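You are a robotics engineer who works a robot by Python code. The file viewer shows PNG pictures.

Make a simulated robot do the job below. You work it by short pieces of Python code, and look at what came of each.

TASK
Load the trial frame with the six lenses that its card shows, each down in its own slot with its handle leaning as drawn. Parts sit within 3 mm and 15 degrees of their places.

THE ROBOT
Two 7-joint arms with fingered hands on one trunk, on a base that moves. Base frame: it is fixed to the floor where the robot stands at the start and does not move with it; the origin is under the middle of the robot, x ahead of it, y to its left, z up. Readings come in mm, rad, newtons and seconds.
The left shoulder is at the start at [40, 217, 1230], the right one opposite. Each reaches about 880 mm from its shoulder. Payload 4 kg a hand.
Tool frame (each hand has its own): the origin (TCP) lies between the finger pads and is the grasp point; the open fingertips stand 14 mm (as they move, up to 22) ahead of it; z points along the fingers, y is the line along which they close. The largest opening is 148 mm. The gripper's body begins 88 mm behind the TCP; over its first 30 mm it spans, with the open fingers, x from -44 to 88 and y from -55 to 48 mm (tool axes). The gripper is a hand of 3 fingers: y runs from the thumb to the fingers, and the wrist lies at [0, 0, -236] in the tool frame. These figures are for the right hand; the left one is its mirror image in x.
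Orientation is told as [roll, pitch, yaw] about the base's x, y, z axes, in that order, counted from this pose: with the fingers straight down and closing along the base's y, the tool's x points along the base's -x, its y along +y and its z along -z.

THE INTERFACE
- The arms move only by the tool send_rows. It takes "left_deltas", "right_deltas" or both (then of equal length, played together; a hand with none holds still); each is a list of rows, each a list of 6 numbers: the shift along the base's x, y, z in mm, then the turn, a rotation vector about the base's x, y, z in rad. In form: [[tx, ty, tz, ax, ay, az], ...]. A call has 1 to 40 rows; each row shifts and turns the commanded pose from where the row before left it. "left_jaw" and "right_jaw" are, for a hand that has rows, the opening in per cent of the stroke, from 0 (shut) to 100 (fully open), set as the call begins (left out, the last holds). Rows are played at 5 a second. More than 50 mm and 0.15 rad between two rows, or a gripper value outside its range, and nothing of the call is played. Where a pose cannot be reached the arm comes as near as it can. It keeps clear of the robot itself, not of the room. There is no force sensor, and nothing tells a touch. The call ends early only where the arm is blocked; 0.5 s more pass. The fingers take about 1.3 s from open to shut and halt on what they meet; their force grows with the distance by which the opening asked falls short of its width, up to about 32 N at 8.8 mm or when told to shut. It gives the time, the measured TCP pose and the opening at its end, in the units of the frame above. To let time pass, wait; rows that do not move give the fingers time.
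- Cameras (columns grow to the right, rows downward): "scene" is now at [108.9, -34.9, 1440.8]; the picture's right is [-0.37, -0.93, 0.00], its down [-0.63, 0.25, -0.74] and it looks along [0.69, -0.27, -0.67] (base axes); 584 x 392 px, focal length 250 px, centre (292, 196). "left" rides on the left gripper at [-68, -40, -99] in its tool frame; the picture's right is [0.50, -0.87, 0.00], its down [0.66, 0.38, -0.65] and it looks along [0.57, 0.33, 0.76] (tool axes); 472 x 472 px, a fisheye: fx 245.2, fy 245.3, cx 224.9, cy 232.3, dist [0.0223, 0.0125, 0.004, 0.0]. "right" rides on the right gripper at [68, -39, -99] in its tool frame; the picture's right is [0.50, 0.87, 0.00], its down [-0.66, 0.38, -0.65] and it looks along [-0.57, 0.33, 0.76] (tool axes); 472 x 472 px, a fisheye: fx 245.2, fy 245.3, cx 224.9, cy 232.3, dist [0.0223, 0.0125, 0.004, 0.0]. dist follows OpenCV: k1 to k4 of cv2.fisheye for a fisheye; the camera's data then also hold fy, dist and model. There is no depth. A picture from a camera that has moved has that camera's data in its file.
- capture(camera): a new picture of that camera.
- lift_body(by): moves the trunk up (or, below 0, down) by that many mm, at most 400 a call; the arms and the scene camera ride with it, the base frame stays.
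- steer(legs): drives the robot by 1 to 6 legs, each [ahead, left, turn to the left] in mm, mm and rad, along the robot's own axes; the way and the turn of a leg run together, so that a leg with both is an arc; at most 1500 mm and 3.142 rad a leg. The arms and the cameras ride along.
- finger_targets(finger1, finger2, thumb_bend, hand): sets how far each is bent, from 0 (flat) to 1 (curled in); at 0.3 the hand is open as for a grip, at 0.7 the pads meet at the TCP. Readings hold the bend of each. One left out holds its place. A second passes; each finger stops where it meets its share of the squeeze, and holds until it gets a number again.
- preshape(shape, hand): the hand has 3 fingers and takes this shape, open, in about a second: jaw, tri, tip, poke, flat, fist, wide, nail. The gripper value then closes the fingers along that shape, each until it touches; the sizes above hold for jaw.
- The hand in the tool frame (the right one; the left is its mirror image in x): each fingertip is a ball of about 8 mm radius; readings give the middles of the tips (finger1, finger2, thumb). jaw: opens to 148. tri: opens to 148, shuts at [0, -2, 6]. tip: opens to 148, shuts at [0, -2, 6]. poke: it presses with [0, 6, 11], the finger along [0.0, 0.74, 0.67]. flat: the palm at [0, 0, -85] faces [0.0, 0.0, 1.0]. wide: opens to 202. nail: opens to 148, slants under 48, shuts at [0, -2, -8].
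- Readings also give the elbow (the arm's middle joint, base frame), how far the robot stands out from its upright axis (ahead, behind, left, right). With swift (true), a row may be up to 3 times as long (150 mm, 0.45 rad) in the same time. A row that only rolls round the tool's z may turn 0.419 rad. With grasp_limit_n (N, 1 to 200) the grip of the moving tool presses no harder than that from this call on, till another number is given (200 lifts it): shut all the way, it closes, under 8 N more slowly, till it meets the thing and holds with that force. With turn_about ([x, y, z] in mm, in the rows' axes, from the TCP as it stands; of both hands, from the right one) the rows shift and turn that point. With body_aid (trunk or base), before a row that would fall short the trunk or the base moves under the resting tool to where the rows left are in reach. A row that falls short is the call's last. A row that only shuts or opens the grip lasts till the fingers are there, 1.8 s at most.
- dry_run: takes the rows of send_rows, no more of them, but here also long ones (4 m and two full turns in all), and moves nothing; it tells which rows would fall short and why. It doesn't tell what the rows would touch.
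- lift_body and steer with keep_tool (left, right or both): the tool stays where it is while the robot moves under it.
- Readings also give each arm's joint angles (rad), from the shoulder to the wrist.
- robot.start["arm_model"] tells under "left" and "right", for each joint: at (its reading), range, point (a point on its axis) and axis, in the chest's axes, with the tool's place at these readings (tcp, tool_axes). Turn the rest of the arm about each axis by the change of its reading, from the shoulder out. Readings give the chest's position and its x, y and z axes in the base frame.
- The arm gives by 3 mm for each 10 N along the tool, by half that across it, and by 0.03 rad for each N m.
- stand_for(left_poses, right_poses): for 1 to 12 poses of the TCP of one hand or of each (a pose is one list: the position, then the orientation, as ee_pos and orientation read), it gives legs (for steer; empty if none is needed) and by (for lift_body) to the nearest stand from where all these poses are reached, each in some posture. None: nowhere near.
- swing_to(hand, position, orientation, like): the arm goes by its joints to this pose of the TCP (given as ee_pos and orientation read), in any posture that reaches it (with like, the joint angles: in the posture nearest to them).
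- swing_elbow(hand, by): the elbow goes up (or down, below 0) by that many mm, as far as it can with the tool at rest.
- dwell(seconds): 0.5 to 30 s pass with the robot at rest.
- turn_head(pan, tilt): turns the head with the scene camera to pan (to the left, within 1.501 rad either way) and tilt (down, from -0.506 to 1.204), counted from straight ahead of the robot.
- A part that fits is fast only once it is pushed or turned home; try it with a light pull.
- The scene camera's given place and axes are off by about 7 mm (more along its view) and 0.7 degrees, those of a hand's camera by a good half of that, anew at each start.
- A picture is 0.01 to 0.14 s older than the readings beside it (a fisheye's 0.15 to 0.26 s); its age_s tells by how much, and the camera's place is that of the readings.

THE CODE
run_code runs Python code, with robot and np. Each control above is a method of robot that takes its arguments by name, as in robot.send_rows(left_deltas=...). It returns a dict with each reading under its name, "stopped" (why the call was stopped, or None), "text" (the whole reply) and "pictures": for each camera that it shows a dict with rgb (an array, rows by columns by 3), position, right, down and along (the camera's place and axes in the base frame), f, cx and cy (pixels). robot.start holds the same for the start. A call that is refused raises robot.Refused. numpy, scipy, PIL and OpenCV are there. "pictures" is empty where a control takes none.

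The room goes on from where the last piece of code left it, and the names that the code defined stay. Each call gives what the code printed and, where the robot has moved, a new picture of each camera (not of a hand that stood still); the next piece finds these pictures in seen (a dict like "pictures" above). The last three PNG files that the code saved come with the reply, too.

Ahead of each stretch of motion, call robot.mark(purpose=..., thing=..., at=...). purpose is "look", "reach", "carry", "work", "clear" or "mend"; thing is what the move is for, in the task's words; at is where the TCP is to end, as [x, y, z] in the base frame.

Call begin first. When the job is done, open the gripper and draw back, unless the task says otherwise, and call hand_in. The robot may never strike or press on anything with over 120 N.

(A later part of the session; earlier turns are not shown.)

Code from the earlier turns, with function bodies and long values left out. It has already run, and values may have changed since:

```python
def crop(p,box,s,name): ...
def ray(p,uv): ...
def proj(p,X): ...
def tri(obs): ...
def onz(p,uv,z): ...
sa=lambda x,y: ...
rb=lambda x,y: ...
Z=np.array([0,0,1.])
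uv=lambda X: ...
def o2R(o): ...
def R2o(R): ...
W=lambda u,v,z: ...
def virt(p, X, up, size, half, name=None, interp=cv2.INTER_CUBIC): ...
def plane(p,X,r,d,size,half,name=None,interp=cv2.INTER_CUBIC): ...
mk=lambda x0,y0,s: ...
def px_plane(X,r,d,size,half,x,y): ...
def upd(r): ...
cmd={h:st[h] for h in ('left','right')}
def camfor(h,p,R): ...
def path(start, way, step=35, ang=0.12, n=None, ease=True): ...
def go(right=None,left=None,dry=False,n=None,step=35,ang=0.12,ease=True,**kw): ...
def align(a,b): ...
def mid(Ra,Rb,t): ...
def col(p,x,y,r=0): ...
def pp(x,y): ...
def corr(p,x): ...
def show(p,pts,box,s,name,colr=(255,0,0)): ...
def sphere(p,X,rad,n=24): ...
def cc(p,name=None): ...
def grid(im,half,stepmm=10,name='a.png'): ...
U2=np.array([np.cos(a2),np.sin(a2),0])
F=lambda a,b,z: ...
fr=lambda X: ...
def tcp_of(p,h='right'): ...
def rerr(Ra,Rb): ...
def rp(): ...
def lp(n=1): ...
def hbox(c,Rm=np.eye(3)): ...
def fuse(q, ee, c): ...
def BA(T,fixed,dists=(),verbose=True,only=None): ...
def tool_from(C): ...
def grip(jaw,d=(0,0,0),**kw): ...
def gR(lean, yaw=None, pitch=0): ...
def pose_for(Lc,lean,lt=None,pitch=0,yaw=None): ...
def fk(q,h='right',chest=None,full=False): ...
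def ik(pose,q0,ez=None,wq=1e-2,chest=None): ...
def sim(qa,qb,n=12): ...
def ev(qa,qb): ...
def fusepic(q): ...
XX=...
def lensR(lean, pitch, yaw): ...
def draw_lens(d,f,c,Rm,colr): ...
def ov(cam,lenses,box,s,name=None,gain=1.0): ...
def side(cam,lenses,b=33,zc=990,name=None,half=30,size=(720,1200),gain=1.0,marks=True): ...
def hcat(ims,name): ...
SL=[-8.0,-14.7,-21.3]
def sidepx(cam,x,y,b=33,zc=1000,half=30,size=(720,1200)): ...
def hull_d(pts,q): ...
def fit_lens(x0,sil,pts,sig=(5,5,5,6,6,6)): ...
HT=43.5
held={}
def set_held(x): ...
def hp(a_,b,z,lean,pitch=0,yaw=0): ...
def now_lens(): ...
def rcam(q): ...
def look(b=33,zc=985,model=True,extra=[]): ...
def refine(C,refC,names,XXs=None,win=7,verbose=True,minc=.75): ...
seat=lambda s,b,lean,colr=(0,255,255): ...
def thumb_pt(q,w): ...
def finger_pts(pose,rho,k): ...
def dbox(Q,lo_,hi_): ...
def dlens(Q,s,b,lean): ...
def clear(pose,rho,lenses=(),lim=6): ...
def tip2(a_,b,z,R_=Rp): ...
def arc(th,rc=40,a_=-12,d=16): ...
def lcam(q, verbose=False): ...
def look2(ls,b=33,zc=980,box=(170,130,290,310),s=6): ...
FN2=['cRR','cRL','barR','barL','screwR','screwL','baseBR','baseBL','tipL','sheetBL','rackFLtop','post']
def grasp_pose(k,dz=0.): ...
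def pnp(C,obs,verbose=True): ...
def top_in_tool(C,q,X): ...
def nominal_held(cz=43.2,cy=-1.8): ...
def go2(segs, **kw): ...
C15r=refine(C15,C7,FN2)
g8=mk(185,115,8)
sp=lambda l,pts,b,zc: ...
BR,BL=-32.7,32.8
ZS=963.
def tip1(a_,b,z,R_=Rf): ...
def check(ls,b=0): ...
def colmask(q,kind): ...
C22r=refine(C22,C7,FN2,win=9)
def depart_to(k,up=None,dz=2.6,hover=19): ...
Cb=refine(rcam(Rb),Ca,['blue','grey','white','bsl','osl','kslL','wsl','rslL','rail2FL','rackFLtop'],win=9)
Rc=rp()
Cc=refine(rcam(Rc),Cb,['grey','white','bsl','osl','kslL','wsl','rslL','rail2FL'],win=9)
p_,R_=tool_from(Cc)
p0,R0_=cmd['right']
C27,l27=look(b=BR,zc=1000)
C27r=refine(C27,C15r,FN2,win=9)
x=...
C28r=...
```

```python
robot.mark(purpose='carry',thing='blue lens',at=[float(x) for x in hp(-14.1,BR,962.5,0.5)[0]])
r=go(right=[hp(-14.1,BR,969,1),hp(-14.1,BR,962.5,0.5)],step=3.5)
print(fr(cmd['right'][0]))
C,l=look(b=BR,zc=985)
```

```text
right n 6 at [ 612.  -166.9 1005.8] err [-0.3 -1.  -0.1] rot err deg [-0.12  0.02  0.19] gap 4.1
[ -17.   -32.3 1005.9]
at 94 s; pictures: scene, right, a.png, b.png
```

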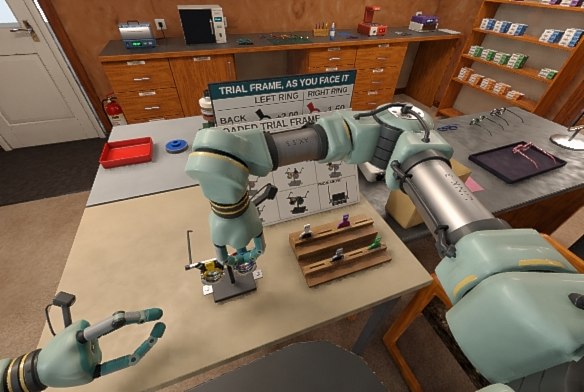

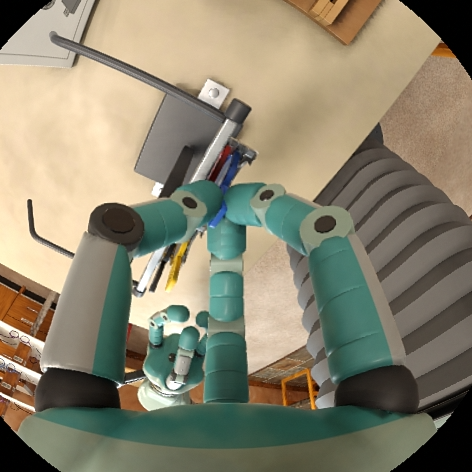

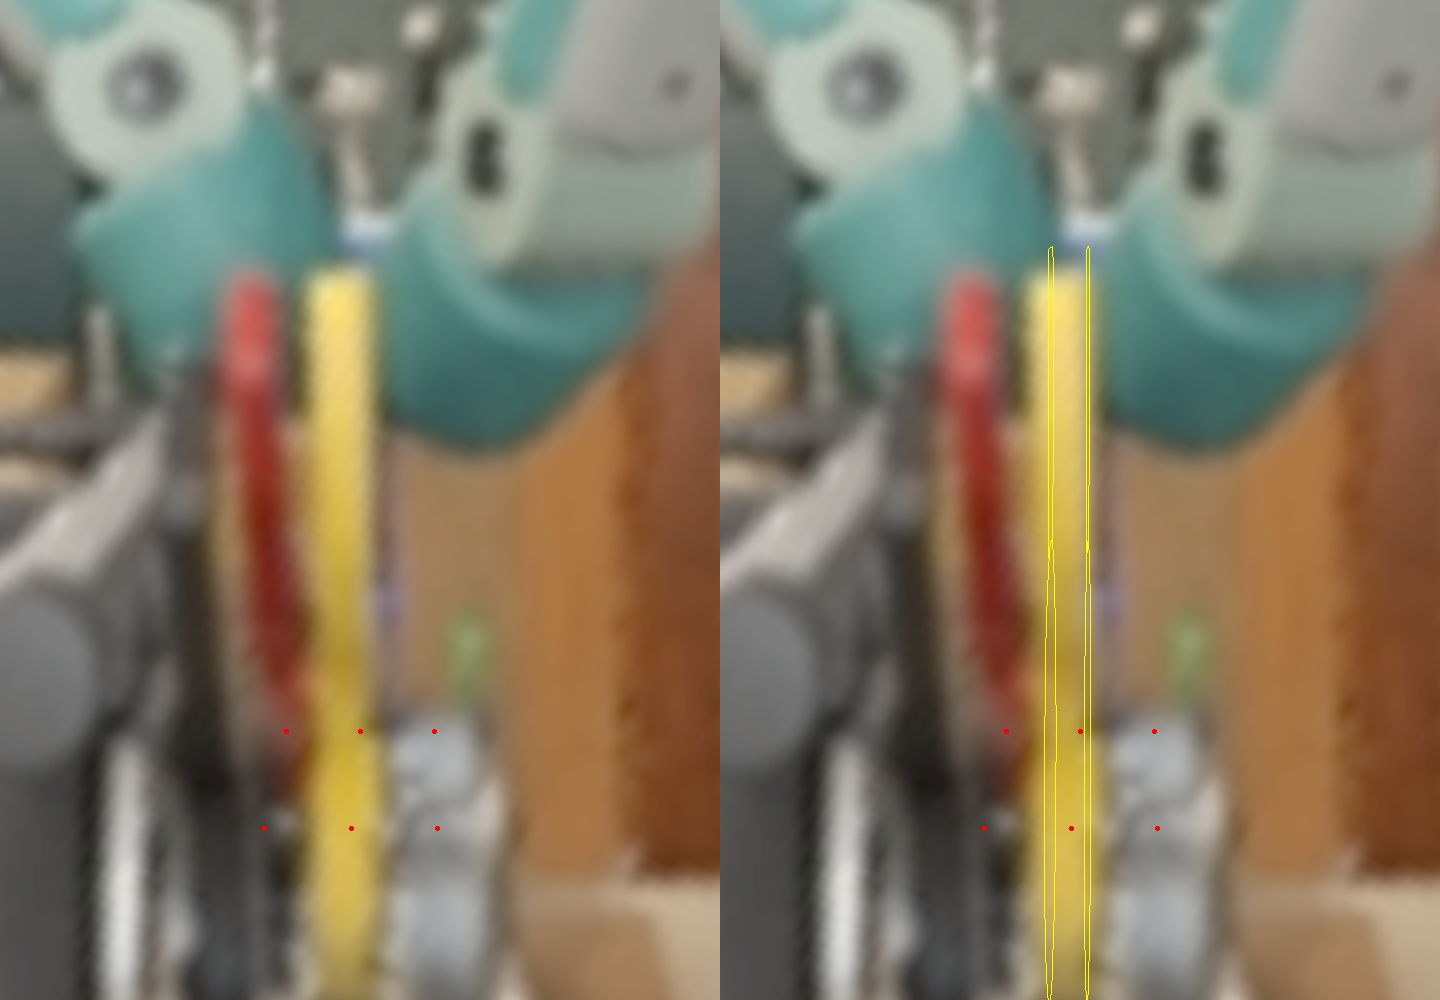

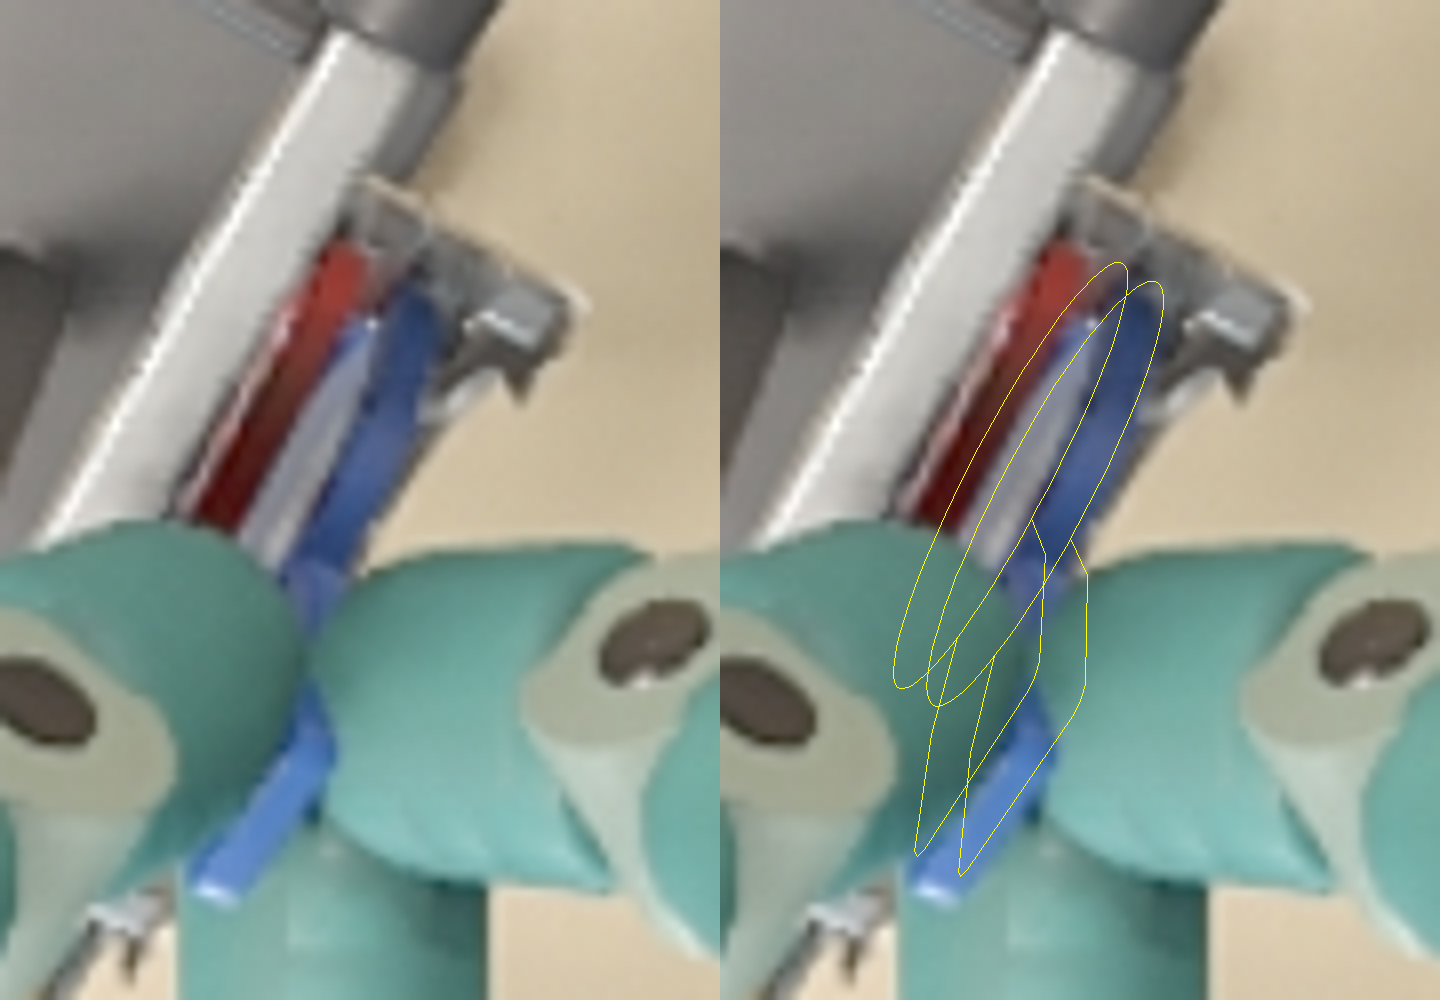

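```python
robot.mark(purpose='clear',thing='blue lens',at=[float(x) for x in cmd['right'][0]+Z*2])
r=grip(12,(0,0,2))
C,l=look(b=BR,zc=985,model=False,extra=[seat(1,BR,0),seat(0,BR,-27,(255,0,255))])
```

```text
gap 16.7 [[13.0, 8.4, 5.8], [-11.5, 8.3, 5.4], [0.0, -16.9, 6.1]] [0.67, 0.67, 0.66] [ 611.  -165.2 1008.1] None
at 95 s; pictures: scene, right, a.png, b.png
```

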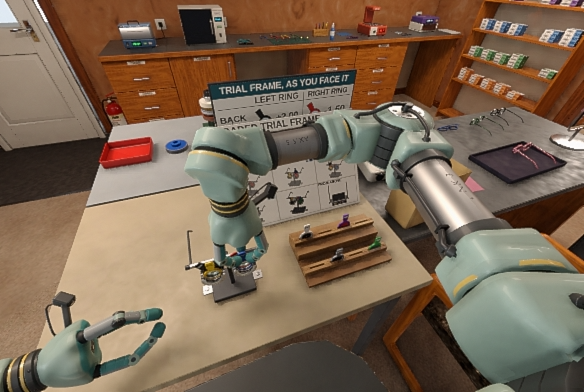

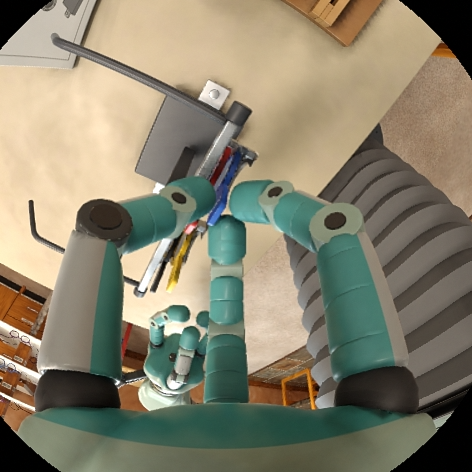

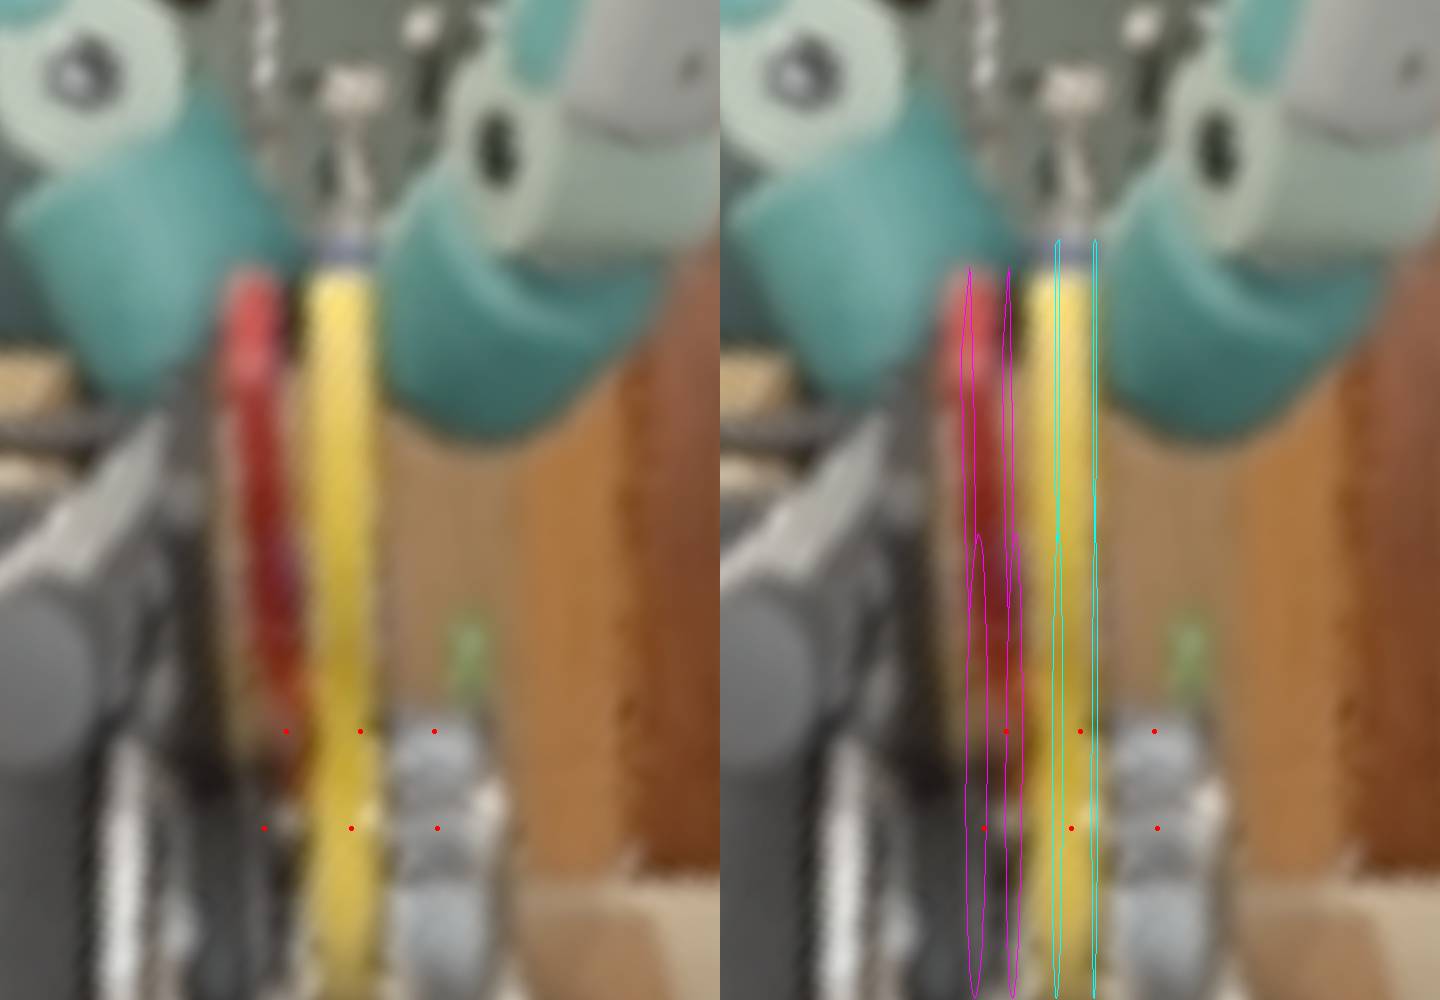

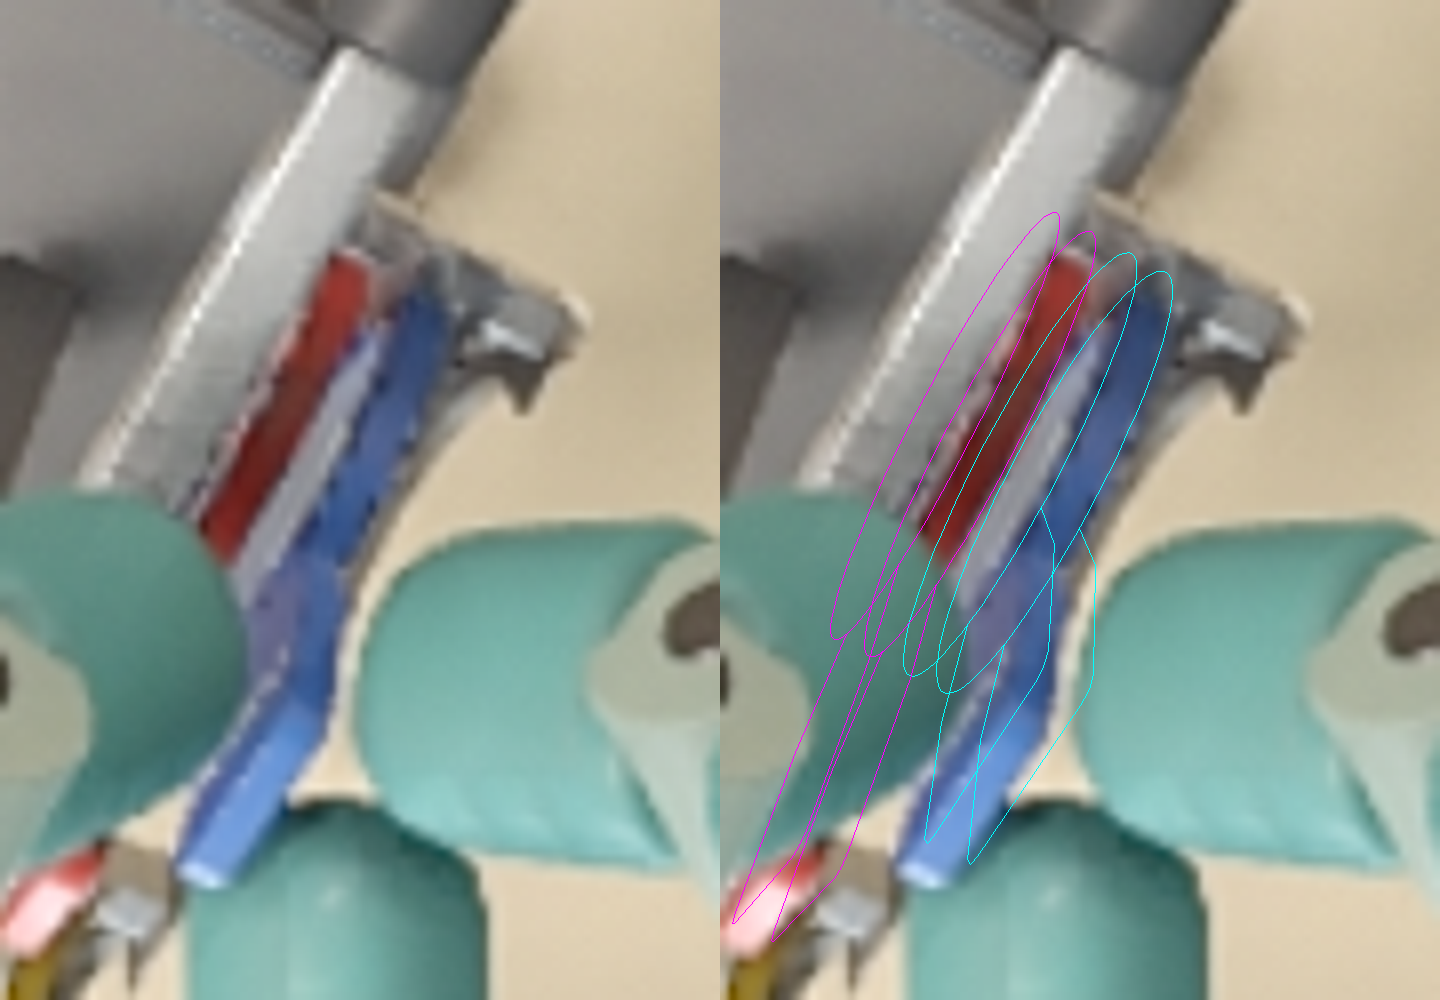

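```python
r=depart_to('white')
q=rp();C29=rcam(q)
names=['white','purple','grey','green','psl','rsl','gsl','ksl','ysl','wsl','rslL','kslL','osl','bsl','railBR','railFR','railBL','rackFRtop','rackFLtop','rail2FL']
show(C29,[XX[k] for k in names]+hbox(XX['white']),(130,80,330,300),6,'a.png')
print({k:((proj(C29,XX[k])[0]+.5-np.array([130,80]))*6).round(0) for k in names})
l,Cs=check([seat(0,BL,-33),seat(1,BL,0),seat(0,BR,-27),seat(1,BR,0)])
```

```text
n 13 at [  47.8 -206.1  977.4] err [-0.9 -0.7 -0.6] gap 26.7 [[18.8, 11.2, 6.1], [-19.4, 10.3, 6.7], [0.4, -21.9, 6.0]] 
{'white': array([540., 656.]), 'purple': array([1315., -426.]), 'grey': array([1394.,  506.]), 'green': array([1990., -216.]), 'psl': array([1221., -491.]), 'rsl': array([916., -75.]), 'gsl': array([1787., -354.]), 'ksl': array([1571.,  -65.]), 'ysl': array([1501., -859.]), 'wsl': array([638., 332.]), 'rslL': array([717., 215.]), 'kslL': array([1391.,  154.]), 'osl': array([1321.,  247.]), 'bsl': array([1069.,  542.]), 'railBR': array([1792., -485.]), 'railFR': array([1873., -374.]), 'railBL': array([795., 778.]), 'rackFRtop': array([1896., -237.]), 'rackFLtop': array([1003.,  828.]), 'rail2FL': array([476., 713.])}
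at 99 s; pictures: scene, right, a.png, b.png, c.png
```

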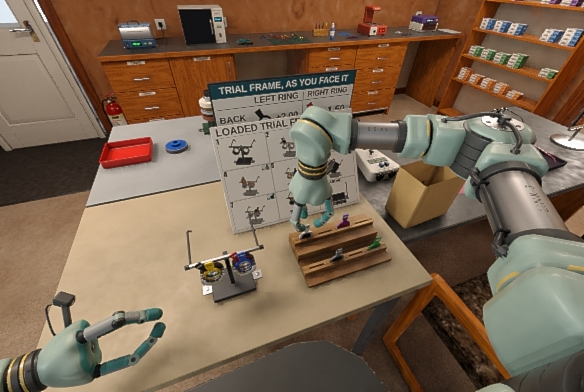

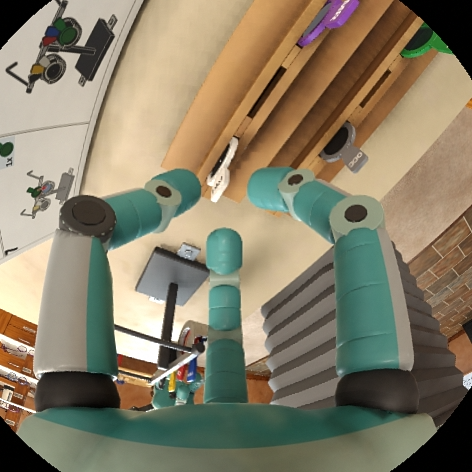

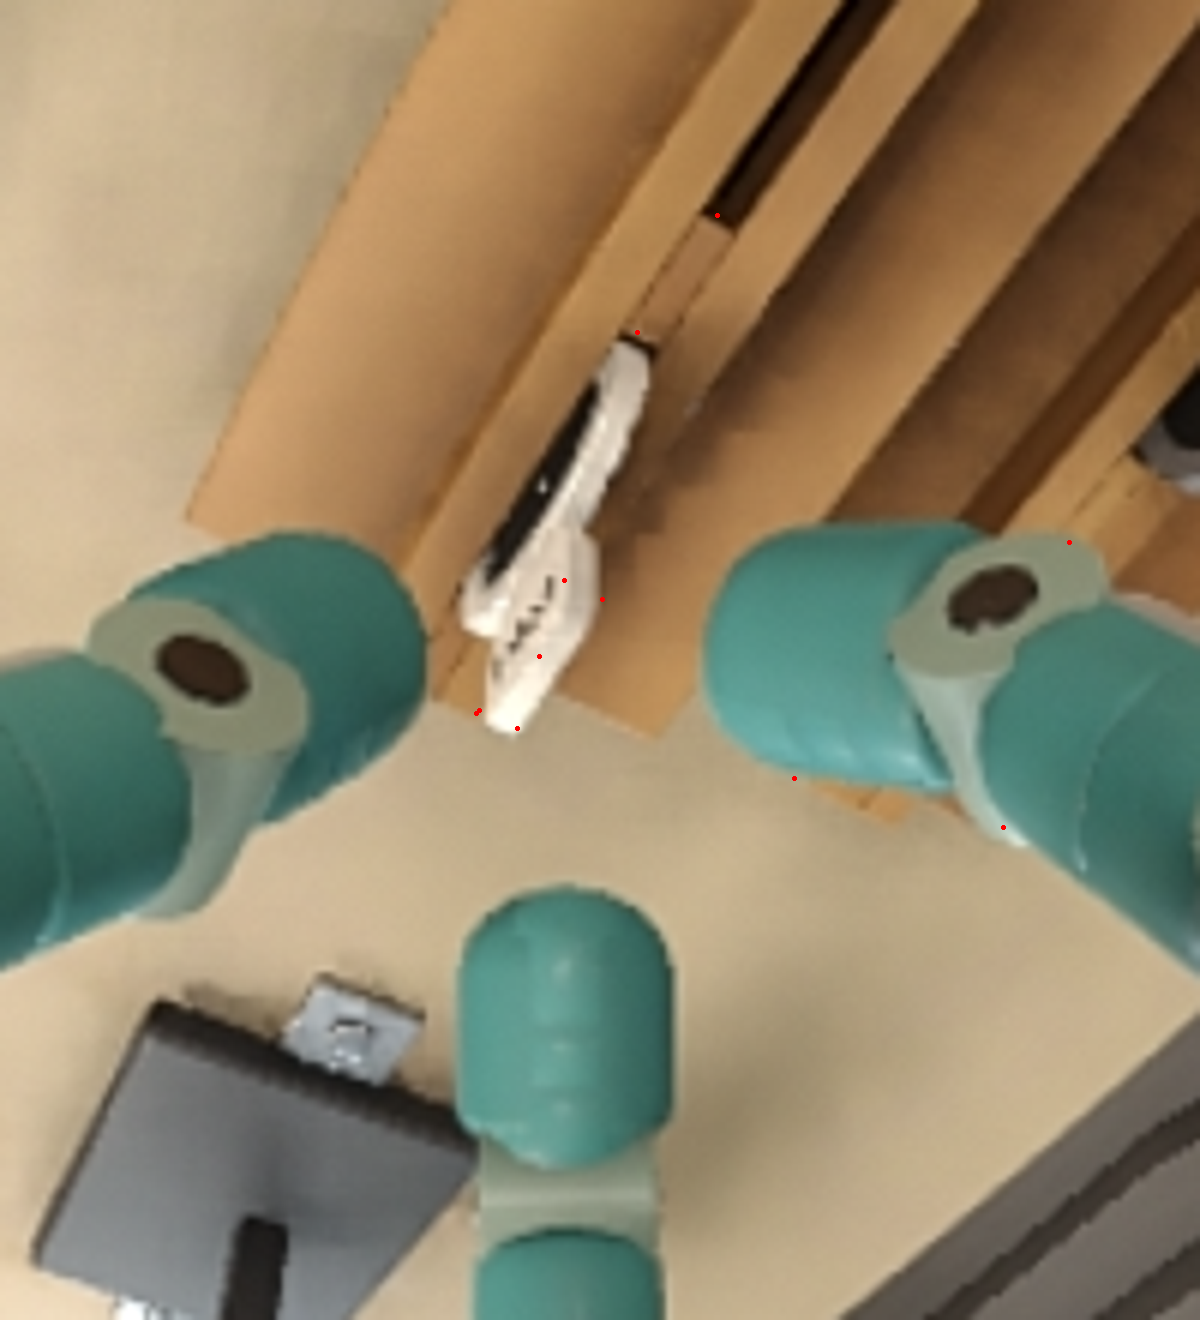

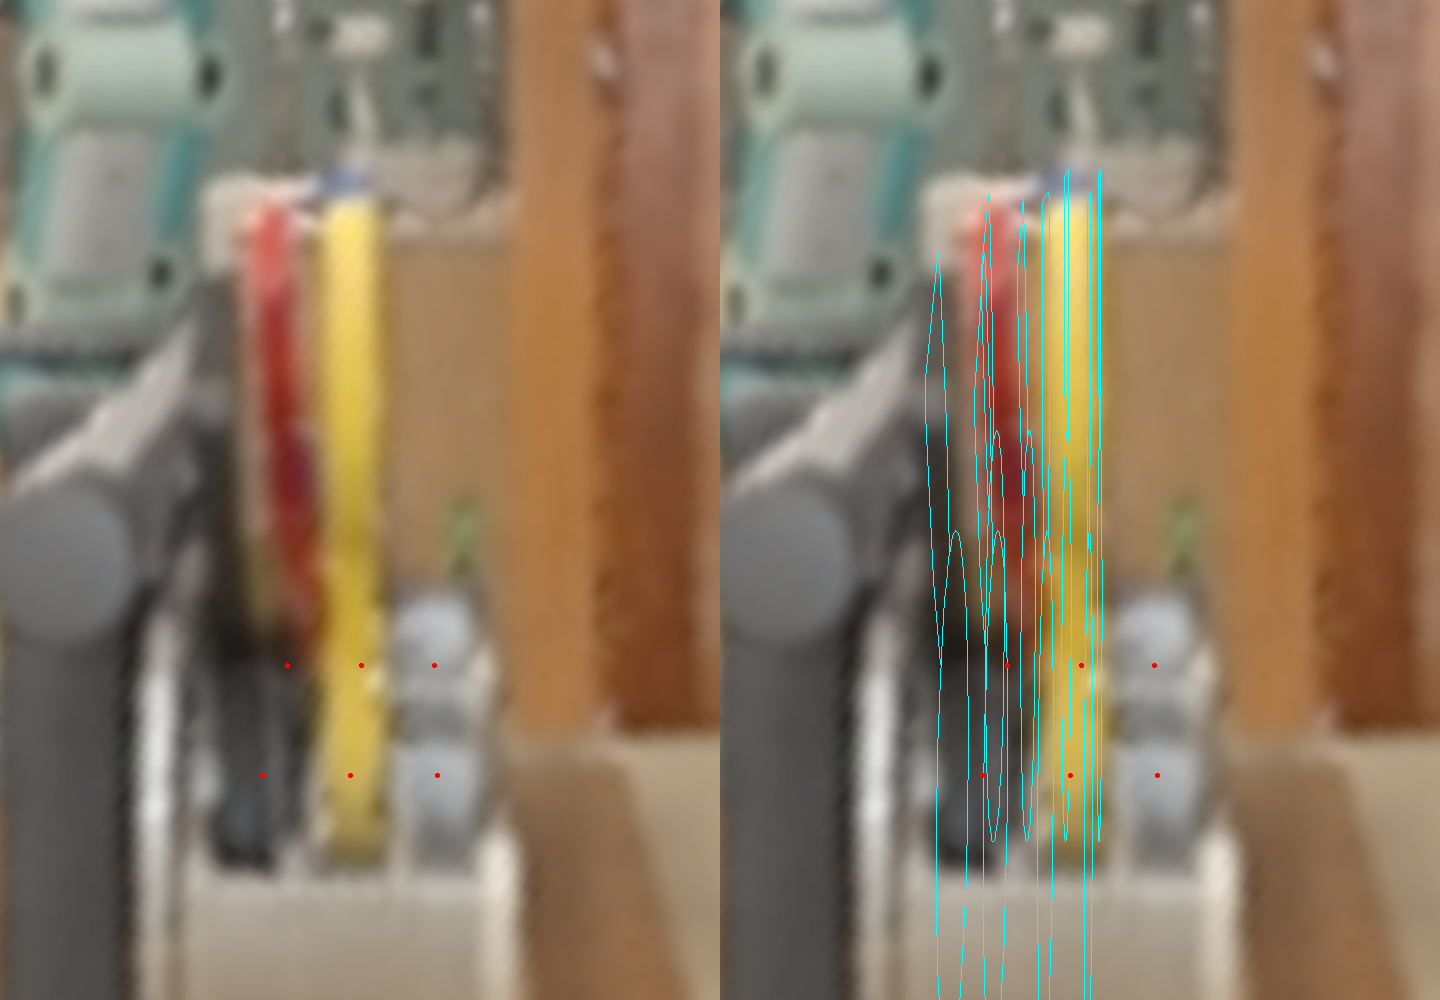

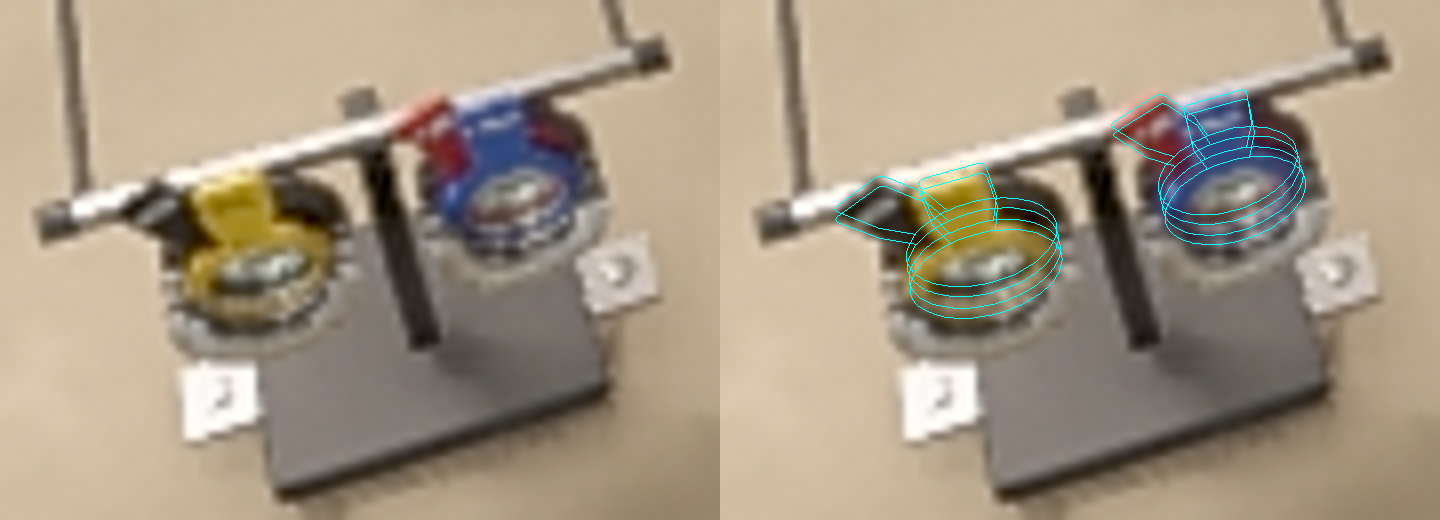

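```python
show(C29,[XX[k] for k in names],(230,0,472,200),6,'a.png')
print({k:((proj(C29,XX[k])[0]+.5-np.array([230,0]))*6).round(0) for k in names})
```

```text
{'white': array([ -60., 1136.]), 'purple': array([715.,  54.]), 'grey': array([794., 986.]), 'green': array([1390.,  264.]), 'psl': array([621., -11.]), 'rsl': array([316., 405.]), 'gsl': array([1187.,  126.]), 'ksl': array([971., 415.]), 'ysl': array([ 901., -379.]), 'wsl': array([ 38., 812.]), 'rslL': array([117., 695.]), 'kslL': array([791., 634.]), 'osl': array([721., 727.]), 'bsl': array([ 469., 1022.]), 'railBR': array([1192.,   -5.]), 'railFR': array([1273.,  106.]), 'railBL': array([ 195., 1258.]), 'rackFRtop': array([1296.,  243.]), 'rackFLtop': array([ 403., 1308.]), 'rail2FL': array([-124., 1193.])}
at 99 s; pictures: a.png
```

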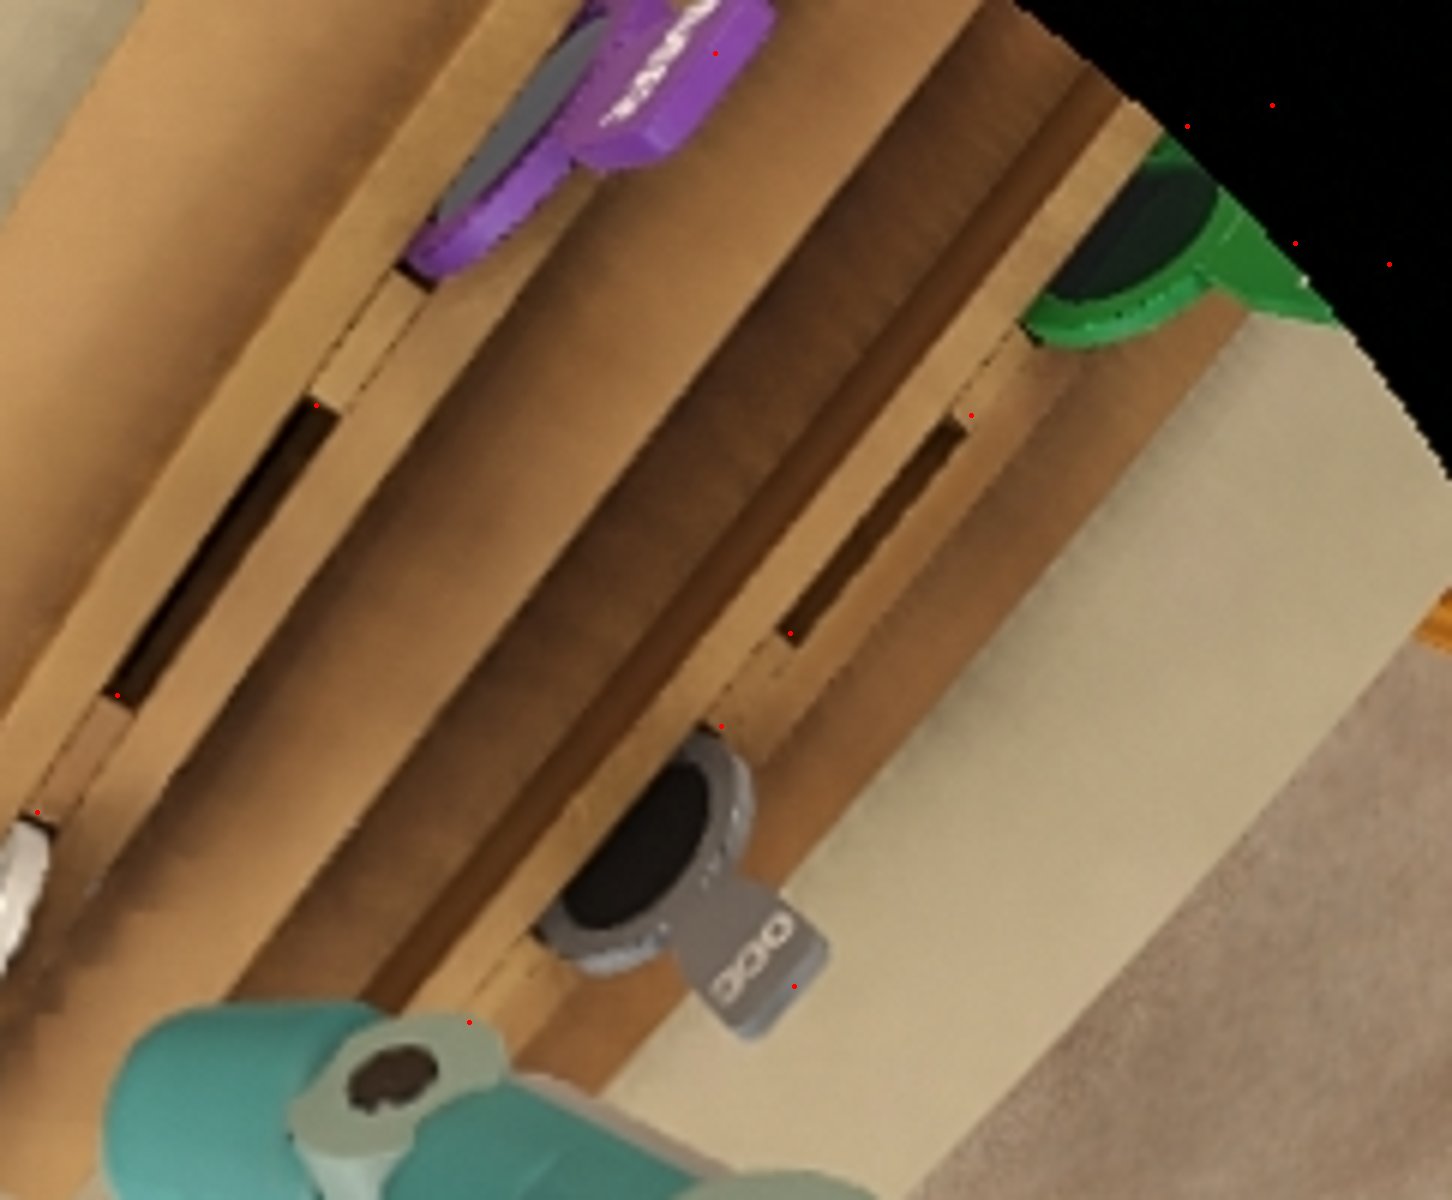

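```python
m1=mk(230,0,6);m2=mk(130,80,6)
C29r=pnp(C29,{'rsl':m1(322,406),'rslL':m1(119,700),'wsl':m1(39,820),'ksl':m1(959,423),'kslL':m1(786,637),'osl':m1(712,730),'grey':m1(785,988),'purple':m1(712,72),'white':m2(543,663)})
Y=top_in_tool(C29r,m2(543,663),XX['white'])
p_,R_=tool_from(C29r);print(fr(p_),fr(cmd['right'][0]),fr(XX['white']))
# clearances for the front slot
nominal_held(45,-1.0);held['R']=gR(0).T@lensR(0,2.5,-1)
oth=[(0,BL,-33),(1,BL,0),(0,BR,-27),(1,BR,0)]
for cz in (44,45,46):
  held['c'][2]=cz
  for ln in (26,28,30,33):
    print(cz,ln,clear(hp(SL[2],BL,963,ln),10.2,oth),'| open',clear(hp(SL[2],BL,963,ln),13.5,oth))
```

```text
true - cmd [ 0.7 -1.3  0.8] {'rsl': 1.8, 'rslL': 0.3, 'wsl': 0.5, 'ksl': 1.0, 'kslL': 0.4, 'osl': 0.8, 'grey': 0.5, 'purple': 0.4, 'white': 0.7}
top [ 676.1 -342.   956.4] vs [ 676.3 -342.4  956.4] in tool [-0.2 -2.3 22.5]
[  49.4 -206.7  978.8] [  48.7 -205.4  978. ] [  51.8 -206.9  956.4]
44 26 {'f2-lens1L': 4.5, 'th-bar': 4.2, 'th-lens1L': 0.2} | open {'th-bar': 1.7, 'th-lens1L': 0.6}
44 28 {'f2-lens1L': 4.7, 'th-bar': 3.9, 'th-lens1L': 1.4} | open {'th-bar': 1.3, 'th-lens1L': 1.8}
44 30 {'f2-lens1L': 4.9, 'th-bar': 3.6, 'th-lens1L': 2.5} | open {'th-bar': 0.9, 'th-lens1L': 2.9}
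44 33 {'f2-lens1L': 5.5, 'th-bar': 2.9, 'th-lens1L': 4.3, 'th-lens0R': 3.8} | open {'th-bar': 0.3, 'th-post': 5.2, 'th-lens1L': 4.6, 'th-lens0R': 3.9}
45 26 {'f2-lens1L': 4.6, 'th-bar': 4.7, 'th-lens1L': 0.6} | open {'th-bar': 2.3, 'th-lens1L': 1.0}
45 28 {'f2-lens1L': 4.8, 'th-bar': 4.4, 'th-lens1L': 1.8} | open {'th-bar': 1.9, 'th-lens1L': 2.2}
45 30 {'f2-lens1L': 5.1, 'th-bar': 4.0, 'th-lens1L': 3.0} | open {'th-bar': 1.5, 'th-lens1L': 3.4}
45 33 {'f2-lens1L': 5.8, 'th-bar': 3.5, 'th-lens1L': 4.8, 'th-lens0R': 3.8} | open {'th-bar': 0.8, 'th-post': 5.6, 'th-lens1L': 5.1, 'th-lens0R': 3.9}
46 26 {'f2-lens1L': 4.7, 'th-bar': 5.3, 'th-lens1L': 1.0} | open {'th-bar': 3.0, 'th-lens1L': 1.4}
46 28 {'f2-lens1L': 4.9, 'th-bar': 4.9, 'th-lens1L': 2.3} | open {'th-bar': 2.6, 'th-lens1L': 2.6}
46 30 {'f2-lens1L': 5.3, 'th-bar': 4.5, 'th-lens1L': 3.5} | open {'th-bar': 2.1, 'th-lens1L': 3.9}
46 33 {'th-bar': 4.0, 'th-lens1L': 5.3, 'th-lens0R': 3.9} | open {'th-bar': 1.3, 'th-lens1L': 5.6, 'th-lens0R': 4.1}
at 99 s; pictures: none, as the robot has not moved
```

```python
tgt=(cmd['right'][0]-Z*19.3-U2*0.5,gR(0))
robot.mark(purpose='reach',thing='white lens',at=[float(x) for x in tgt[0]])
r=go(right=[tgt],step=9)
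q=rp();C30=rcam(q)
p_,R_=cmd['right']
show(C30,[XX[k] for k in names]+hbox(p_+R_@np.array([0,-3,3.])),(130,80,330,300),6,'a.png')
print({k:((proj(C30,XX[k])[0]+.5-np.array([130,80]))*6).round(0) for k in ('white','wsl','rslL')})
```

```text
right n 4 at [ 672.8 -339.6  958.5] err [ 0.   1.2 -0.2] rot err deg [ 0.    0.17 -0.12] gap 26.7
{'white': array([546., 762.]), 'wsl': array([653., 377.]), 'rslL': array([743., 248.])}
at 100 s; pictures: scene, right, a.png
```

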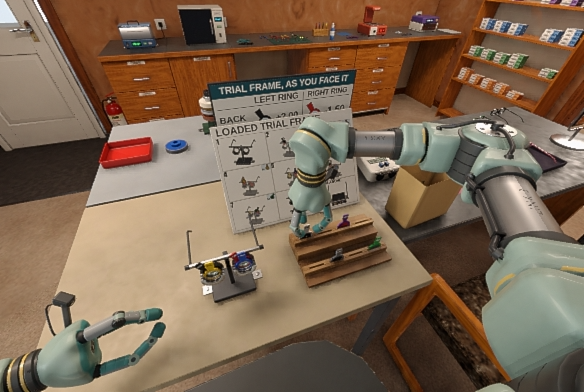

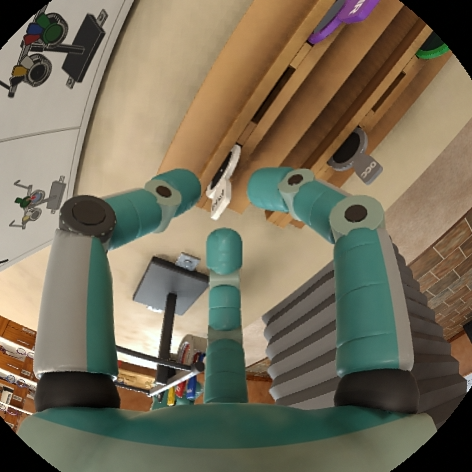

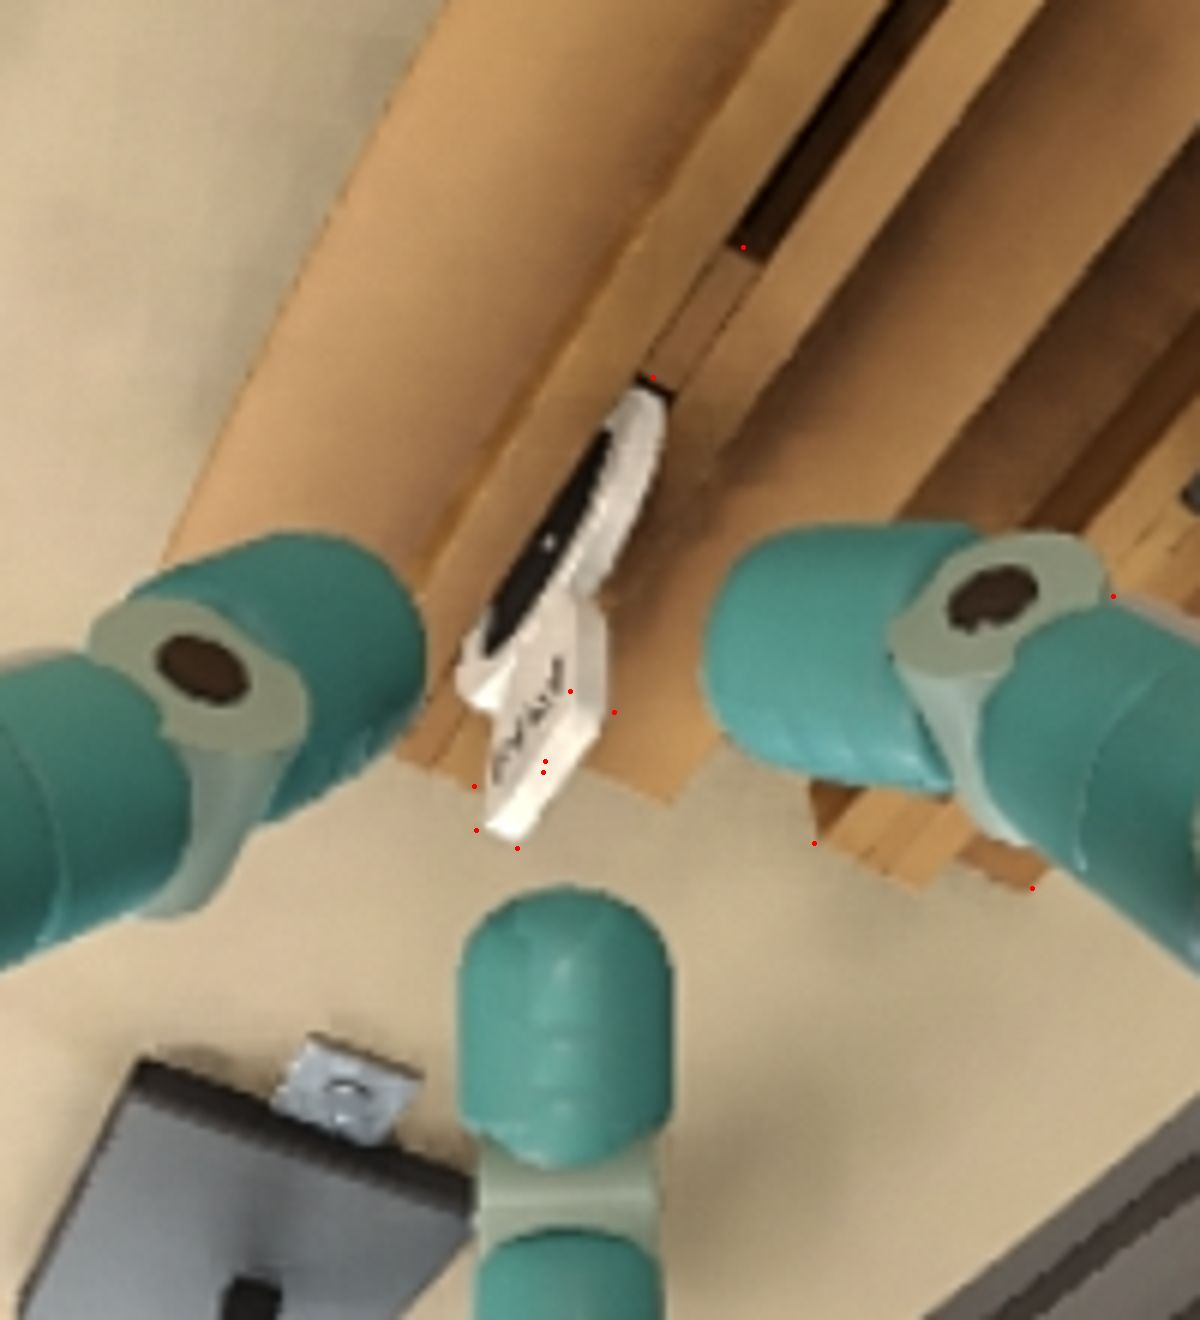

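```python
r=grip(0,grasp_limit_n=12)
q=rp();C31=rcam(q)
p_,R_=cmd['right']
show(C31,[XX[k] for k in names]+hbox(p_+R_@np.array([0,-1,1.5])),(160,100,300,260),8,'a.png')
```

```text
gap 4.9 [[6.3, 4.6, 4.3], [-6.0, 4.6, 6.0], [0.1, -9.9, 5.3]] [0.71, 0.71, 0.68] [ 672.9 -339.8  958.4] None
at 102 s; pictures: scene, right, a.png
```

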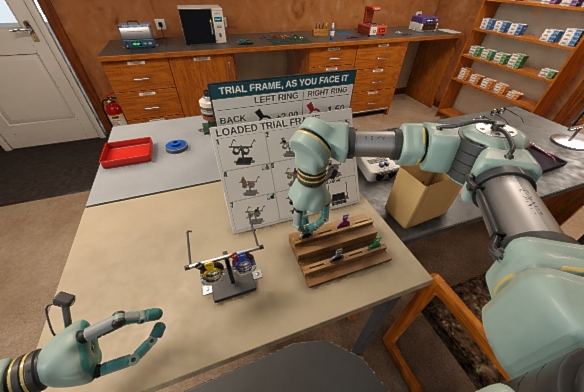

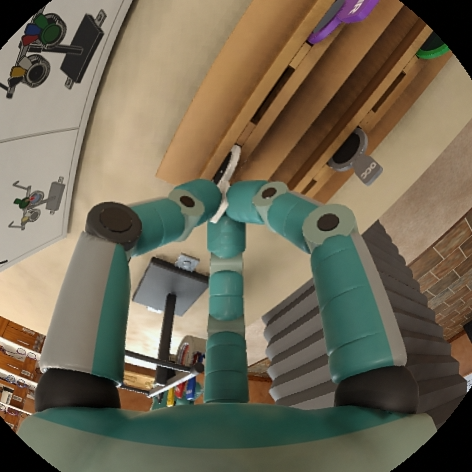

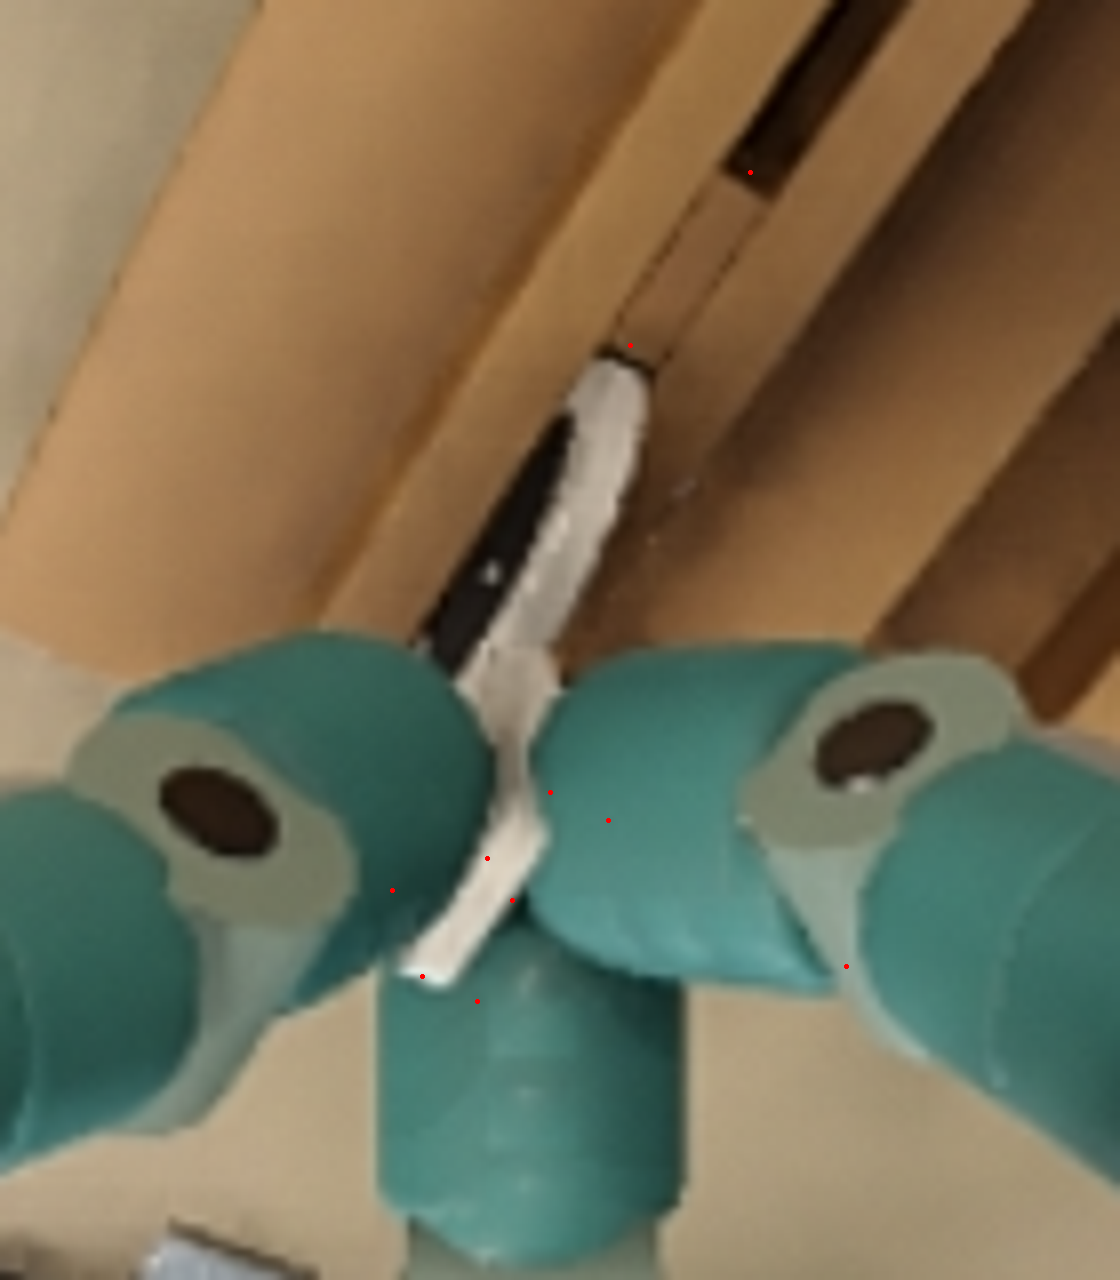

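```python
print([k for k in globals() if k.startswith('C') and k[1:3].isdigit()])
ims=[ov(c,[],(195,135,265,240),7,gain=1.3) for c in (C22r,C31,C28r)]
hcat(ims,'a.png')
C31r=pnp(C31,{'rslL':mk(160,100,8)(749,184),'wsl':mk(160,100,8)(628,360),'white':mk(160,100,8)(478,900)})
Y=top_in_tool(C31r,mk(160,100,8)(478,900),XX['white'])
```

```text
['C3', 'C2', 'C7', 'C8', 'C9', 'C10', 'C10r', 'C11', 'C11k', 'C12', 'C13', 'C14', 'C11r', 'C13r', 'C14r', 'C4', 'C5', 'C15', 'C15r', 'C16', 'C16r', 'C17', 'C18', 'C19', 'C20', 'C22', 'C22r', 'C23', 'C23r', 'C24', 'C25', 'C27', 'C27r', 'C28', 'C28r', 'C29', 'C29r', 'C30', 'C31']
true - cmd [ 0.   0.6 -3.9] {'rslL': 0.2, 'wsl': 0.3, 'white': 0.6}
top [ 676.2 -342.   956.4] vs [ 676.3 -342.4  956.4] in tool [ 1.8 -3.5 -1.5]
at 102 s; pictures: a.png
```

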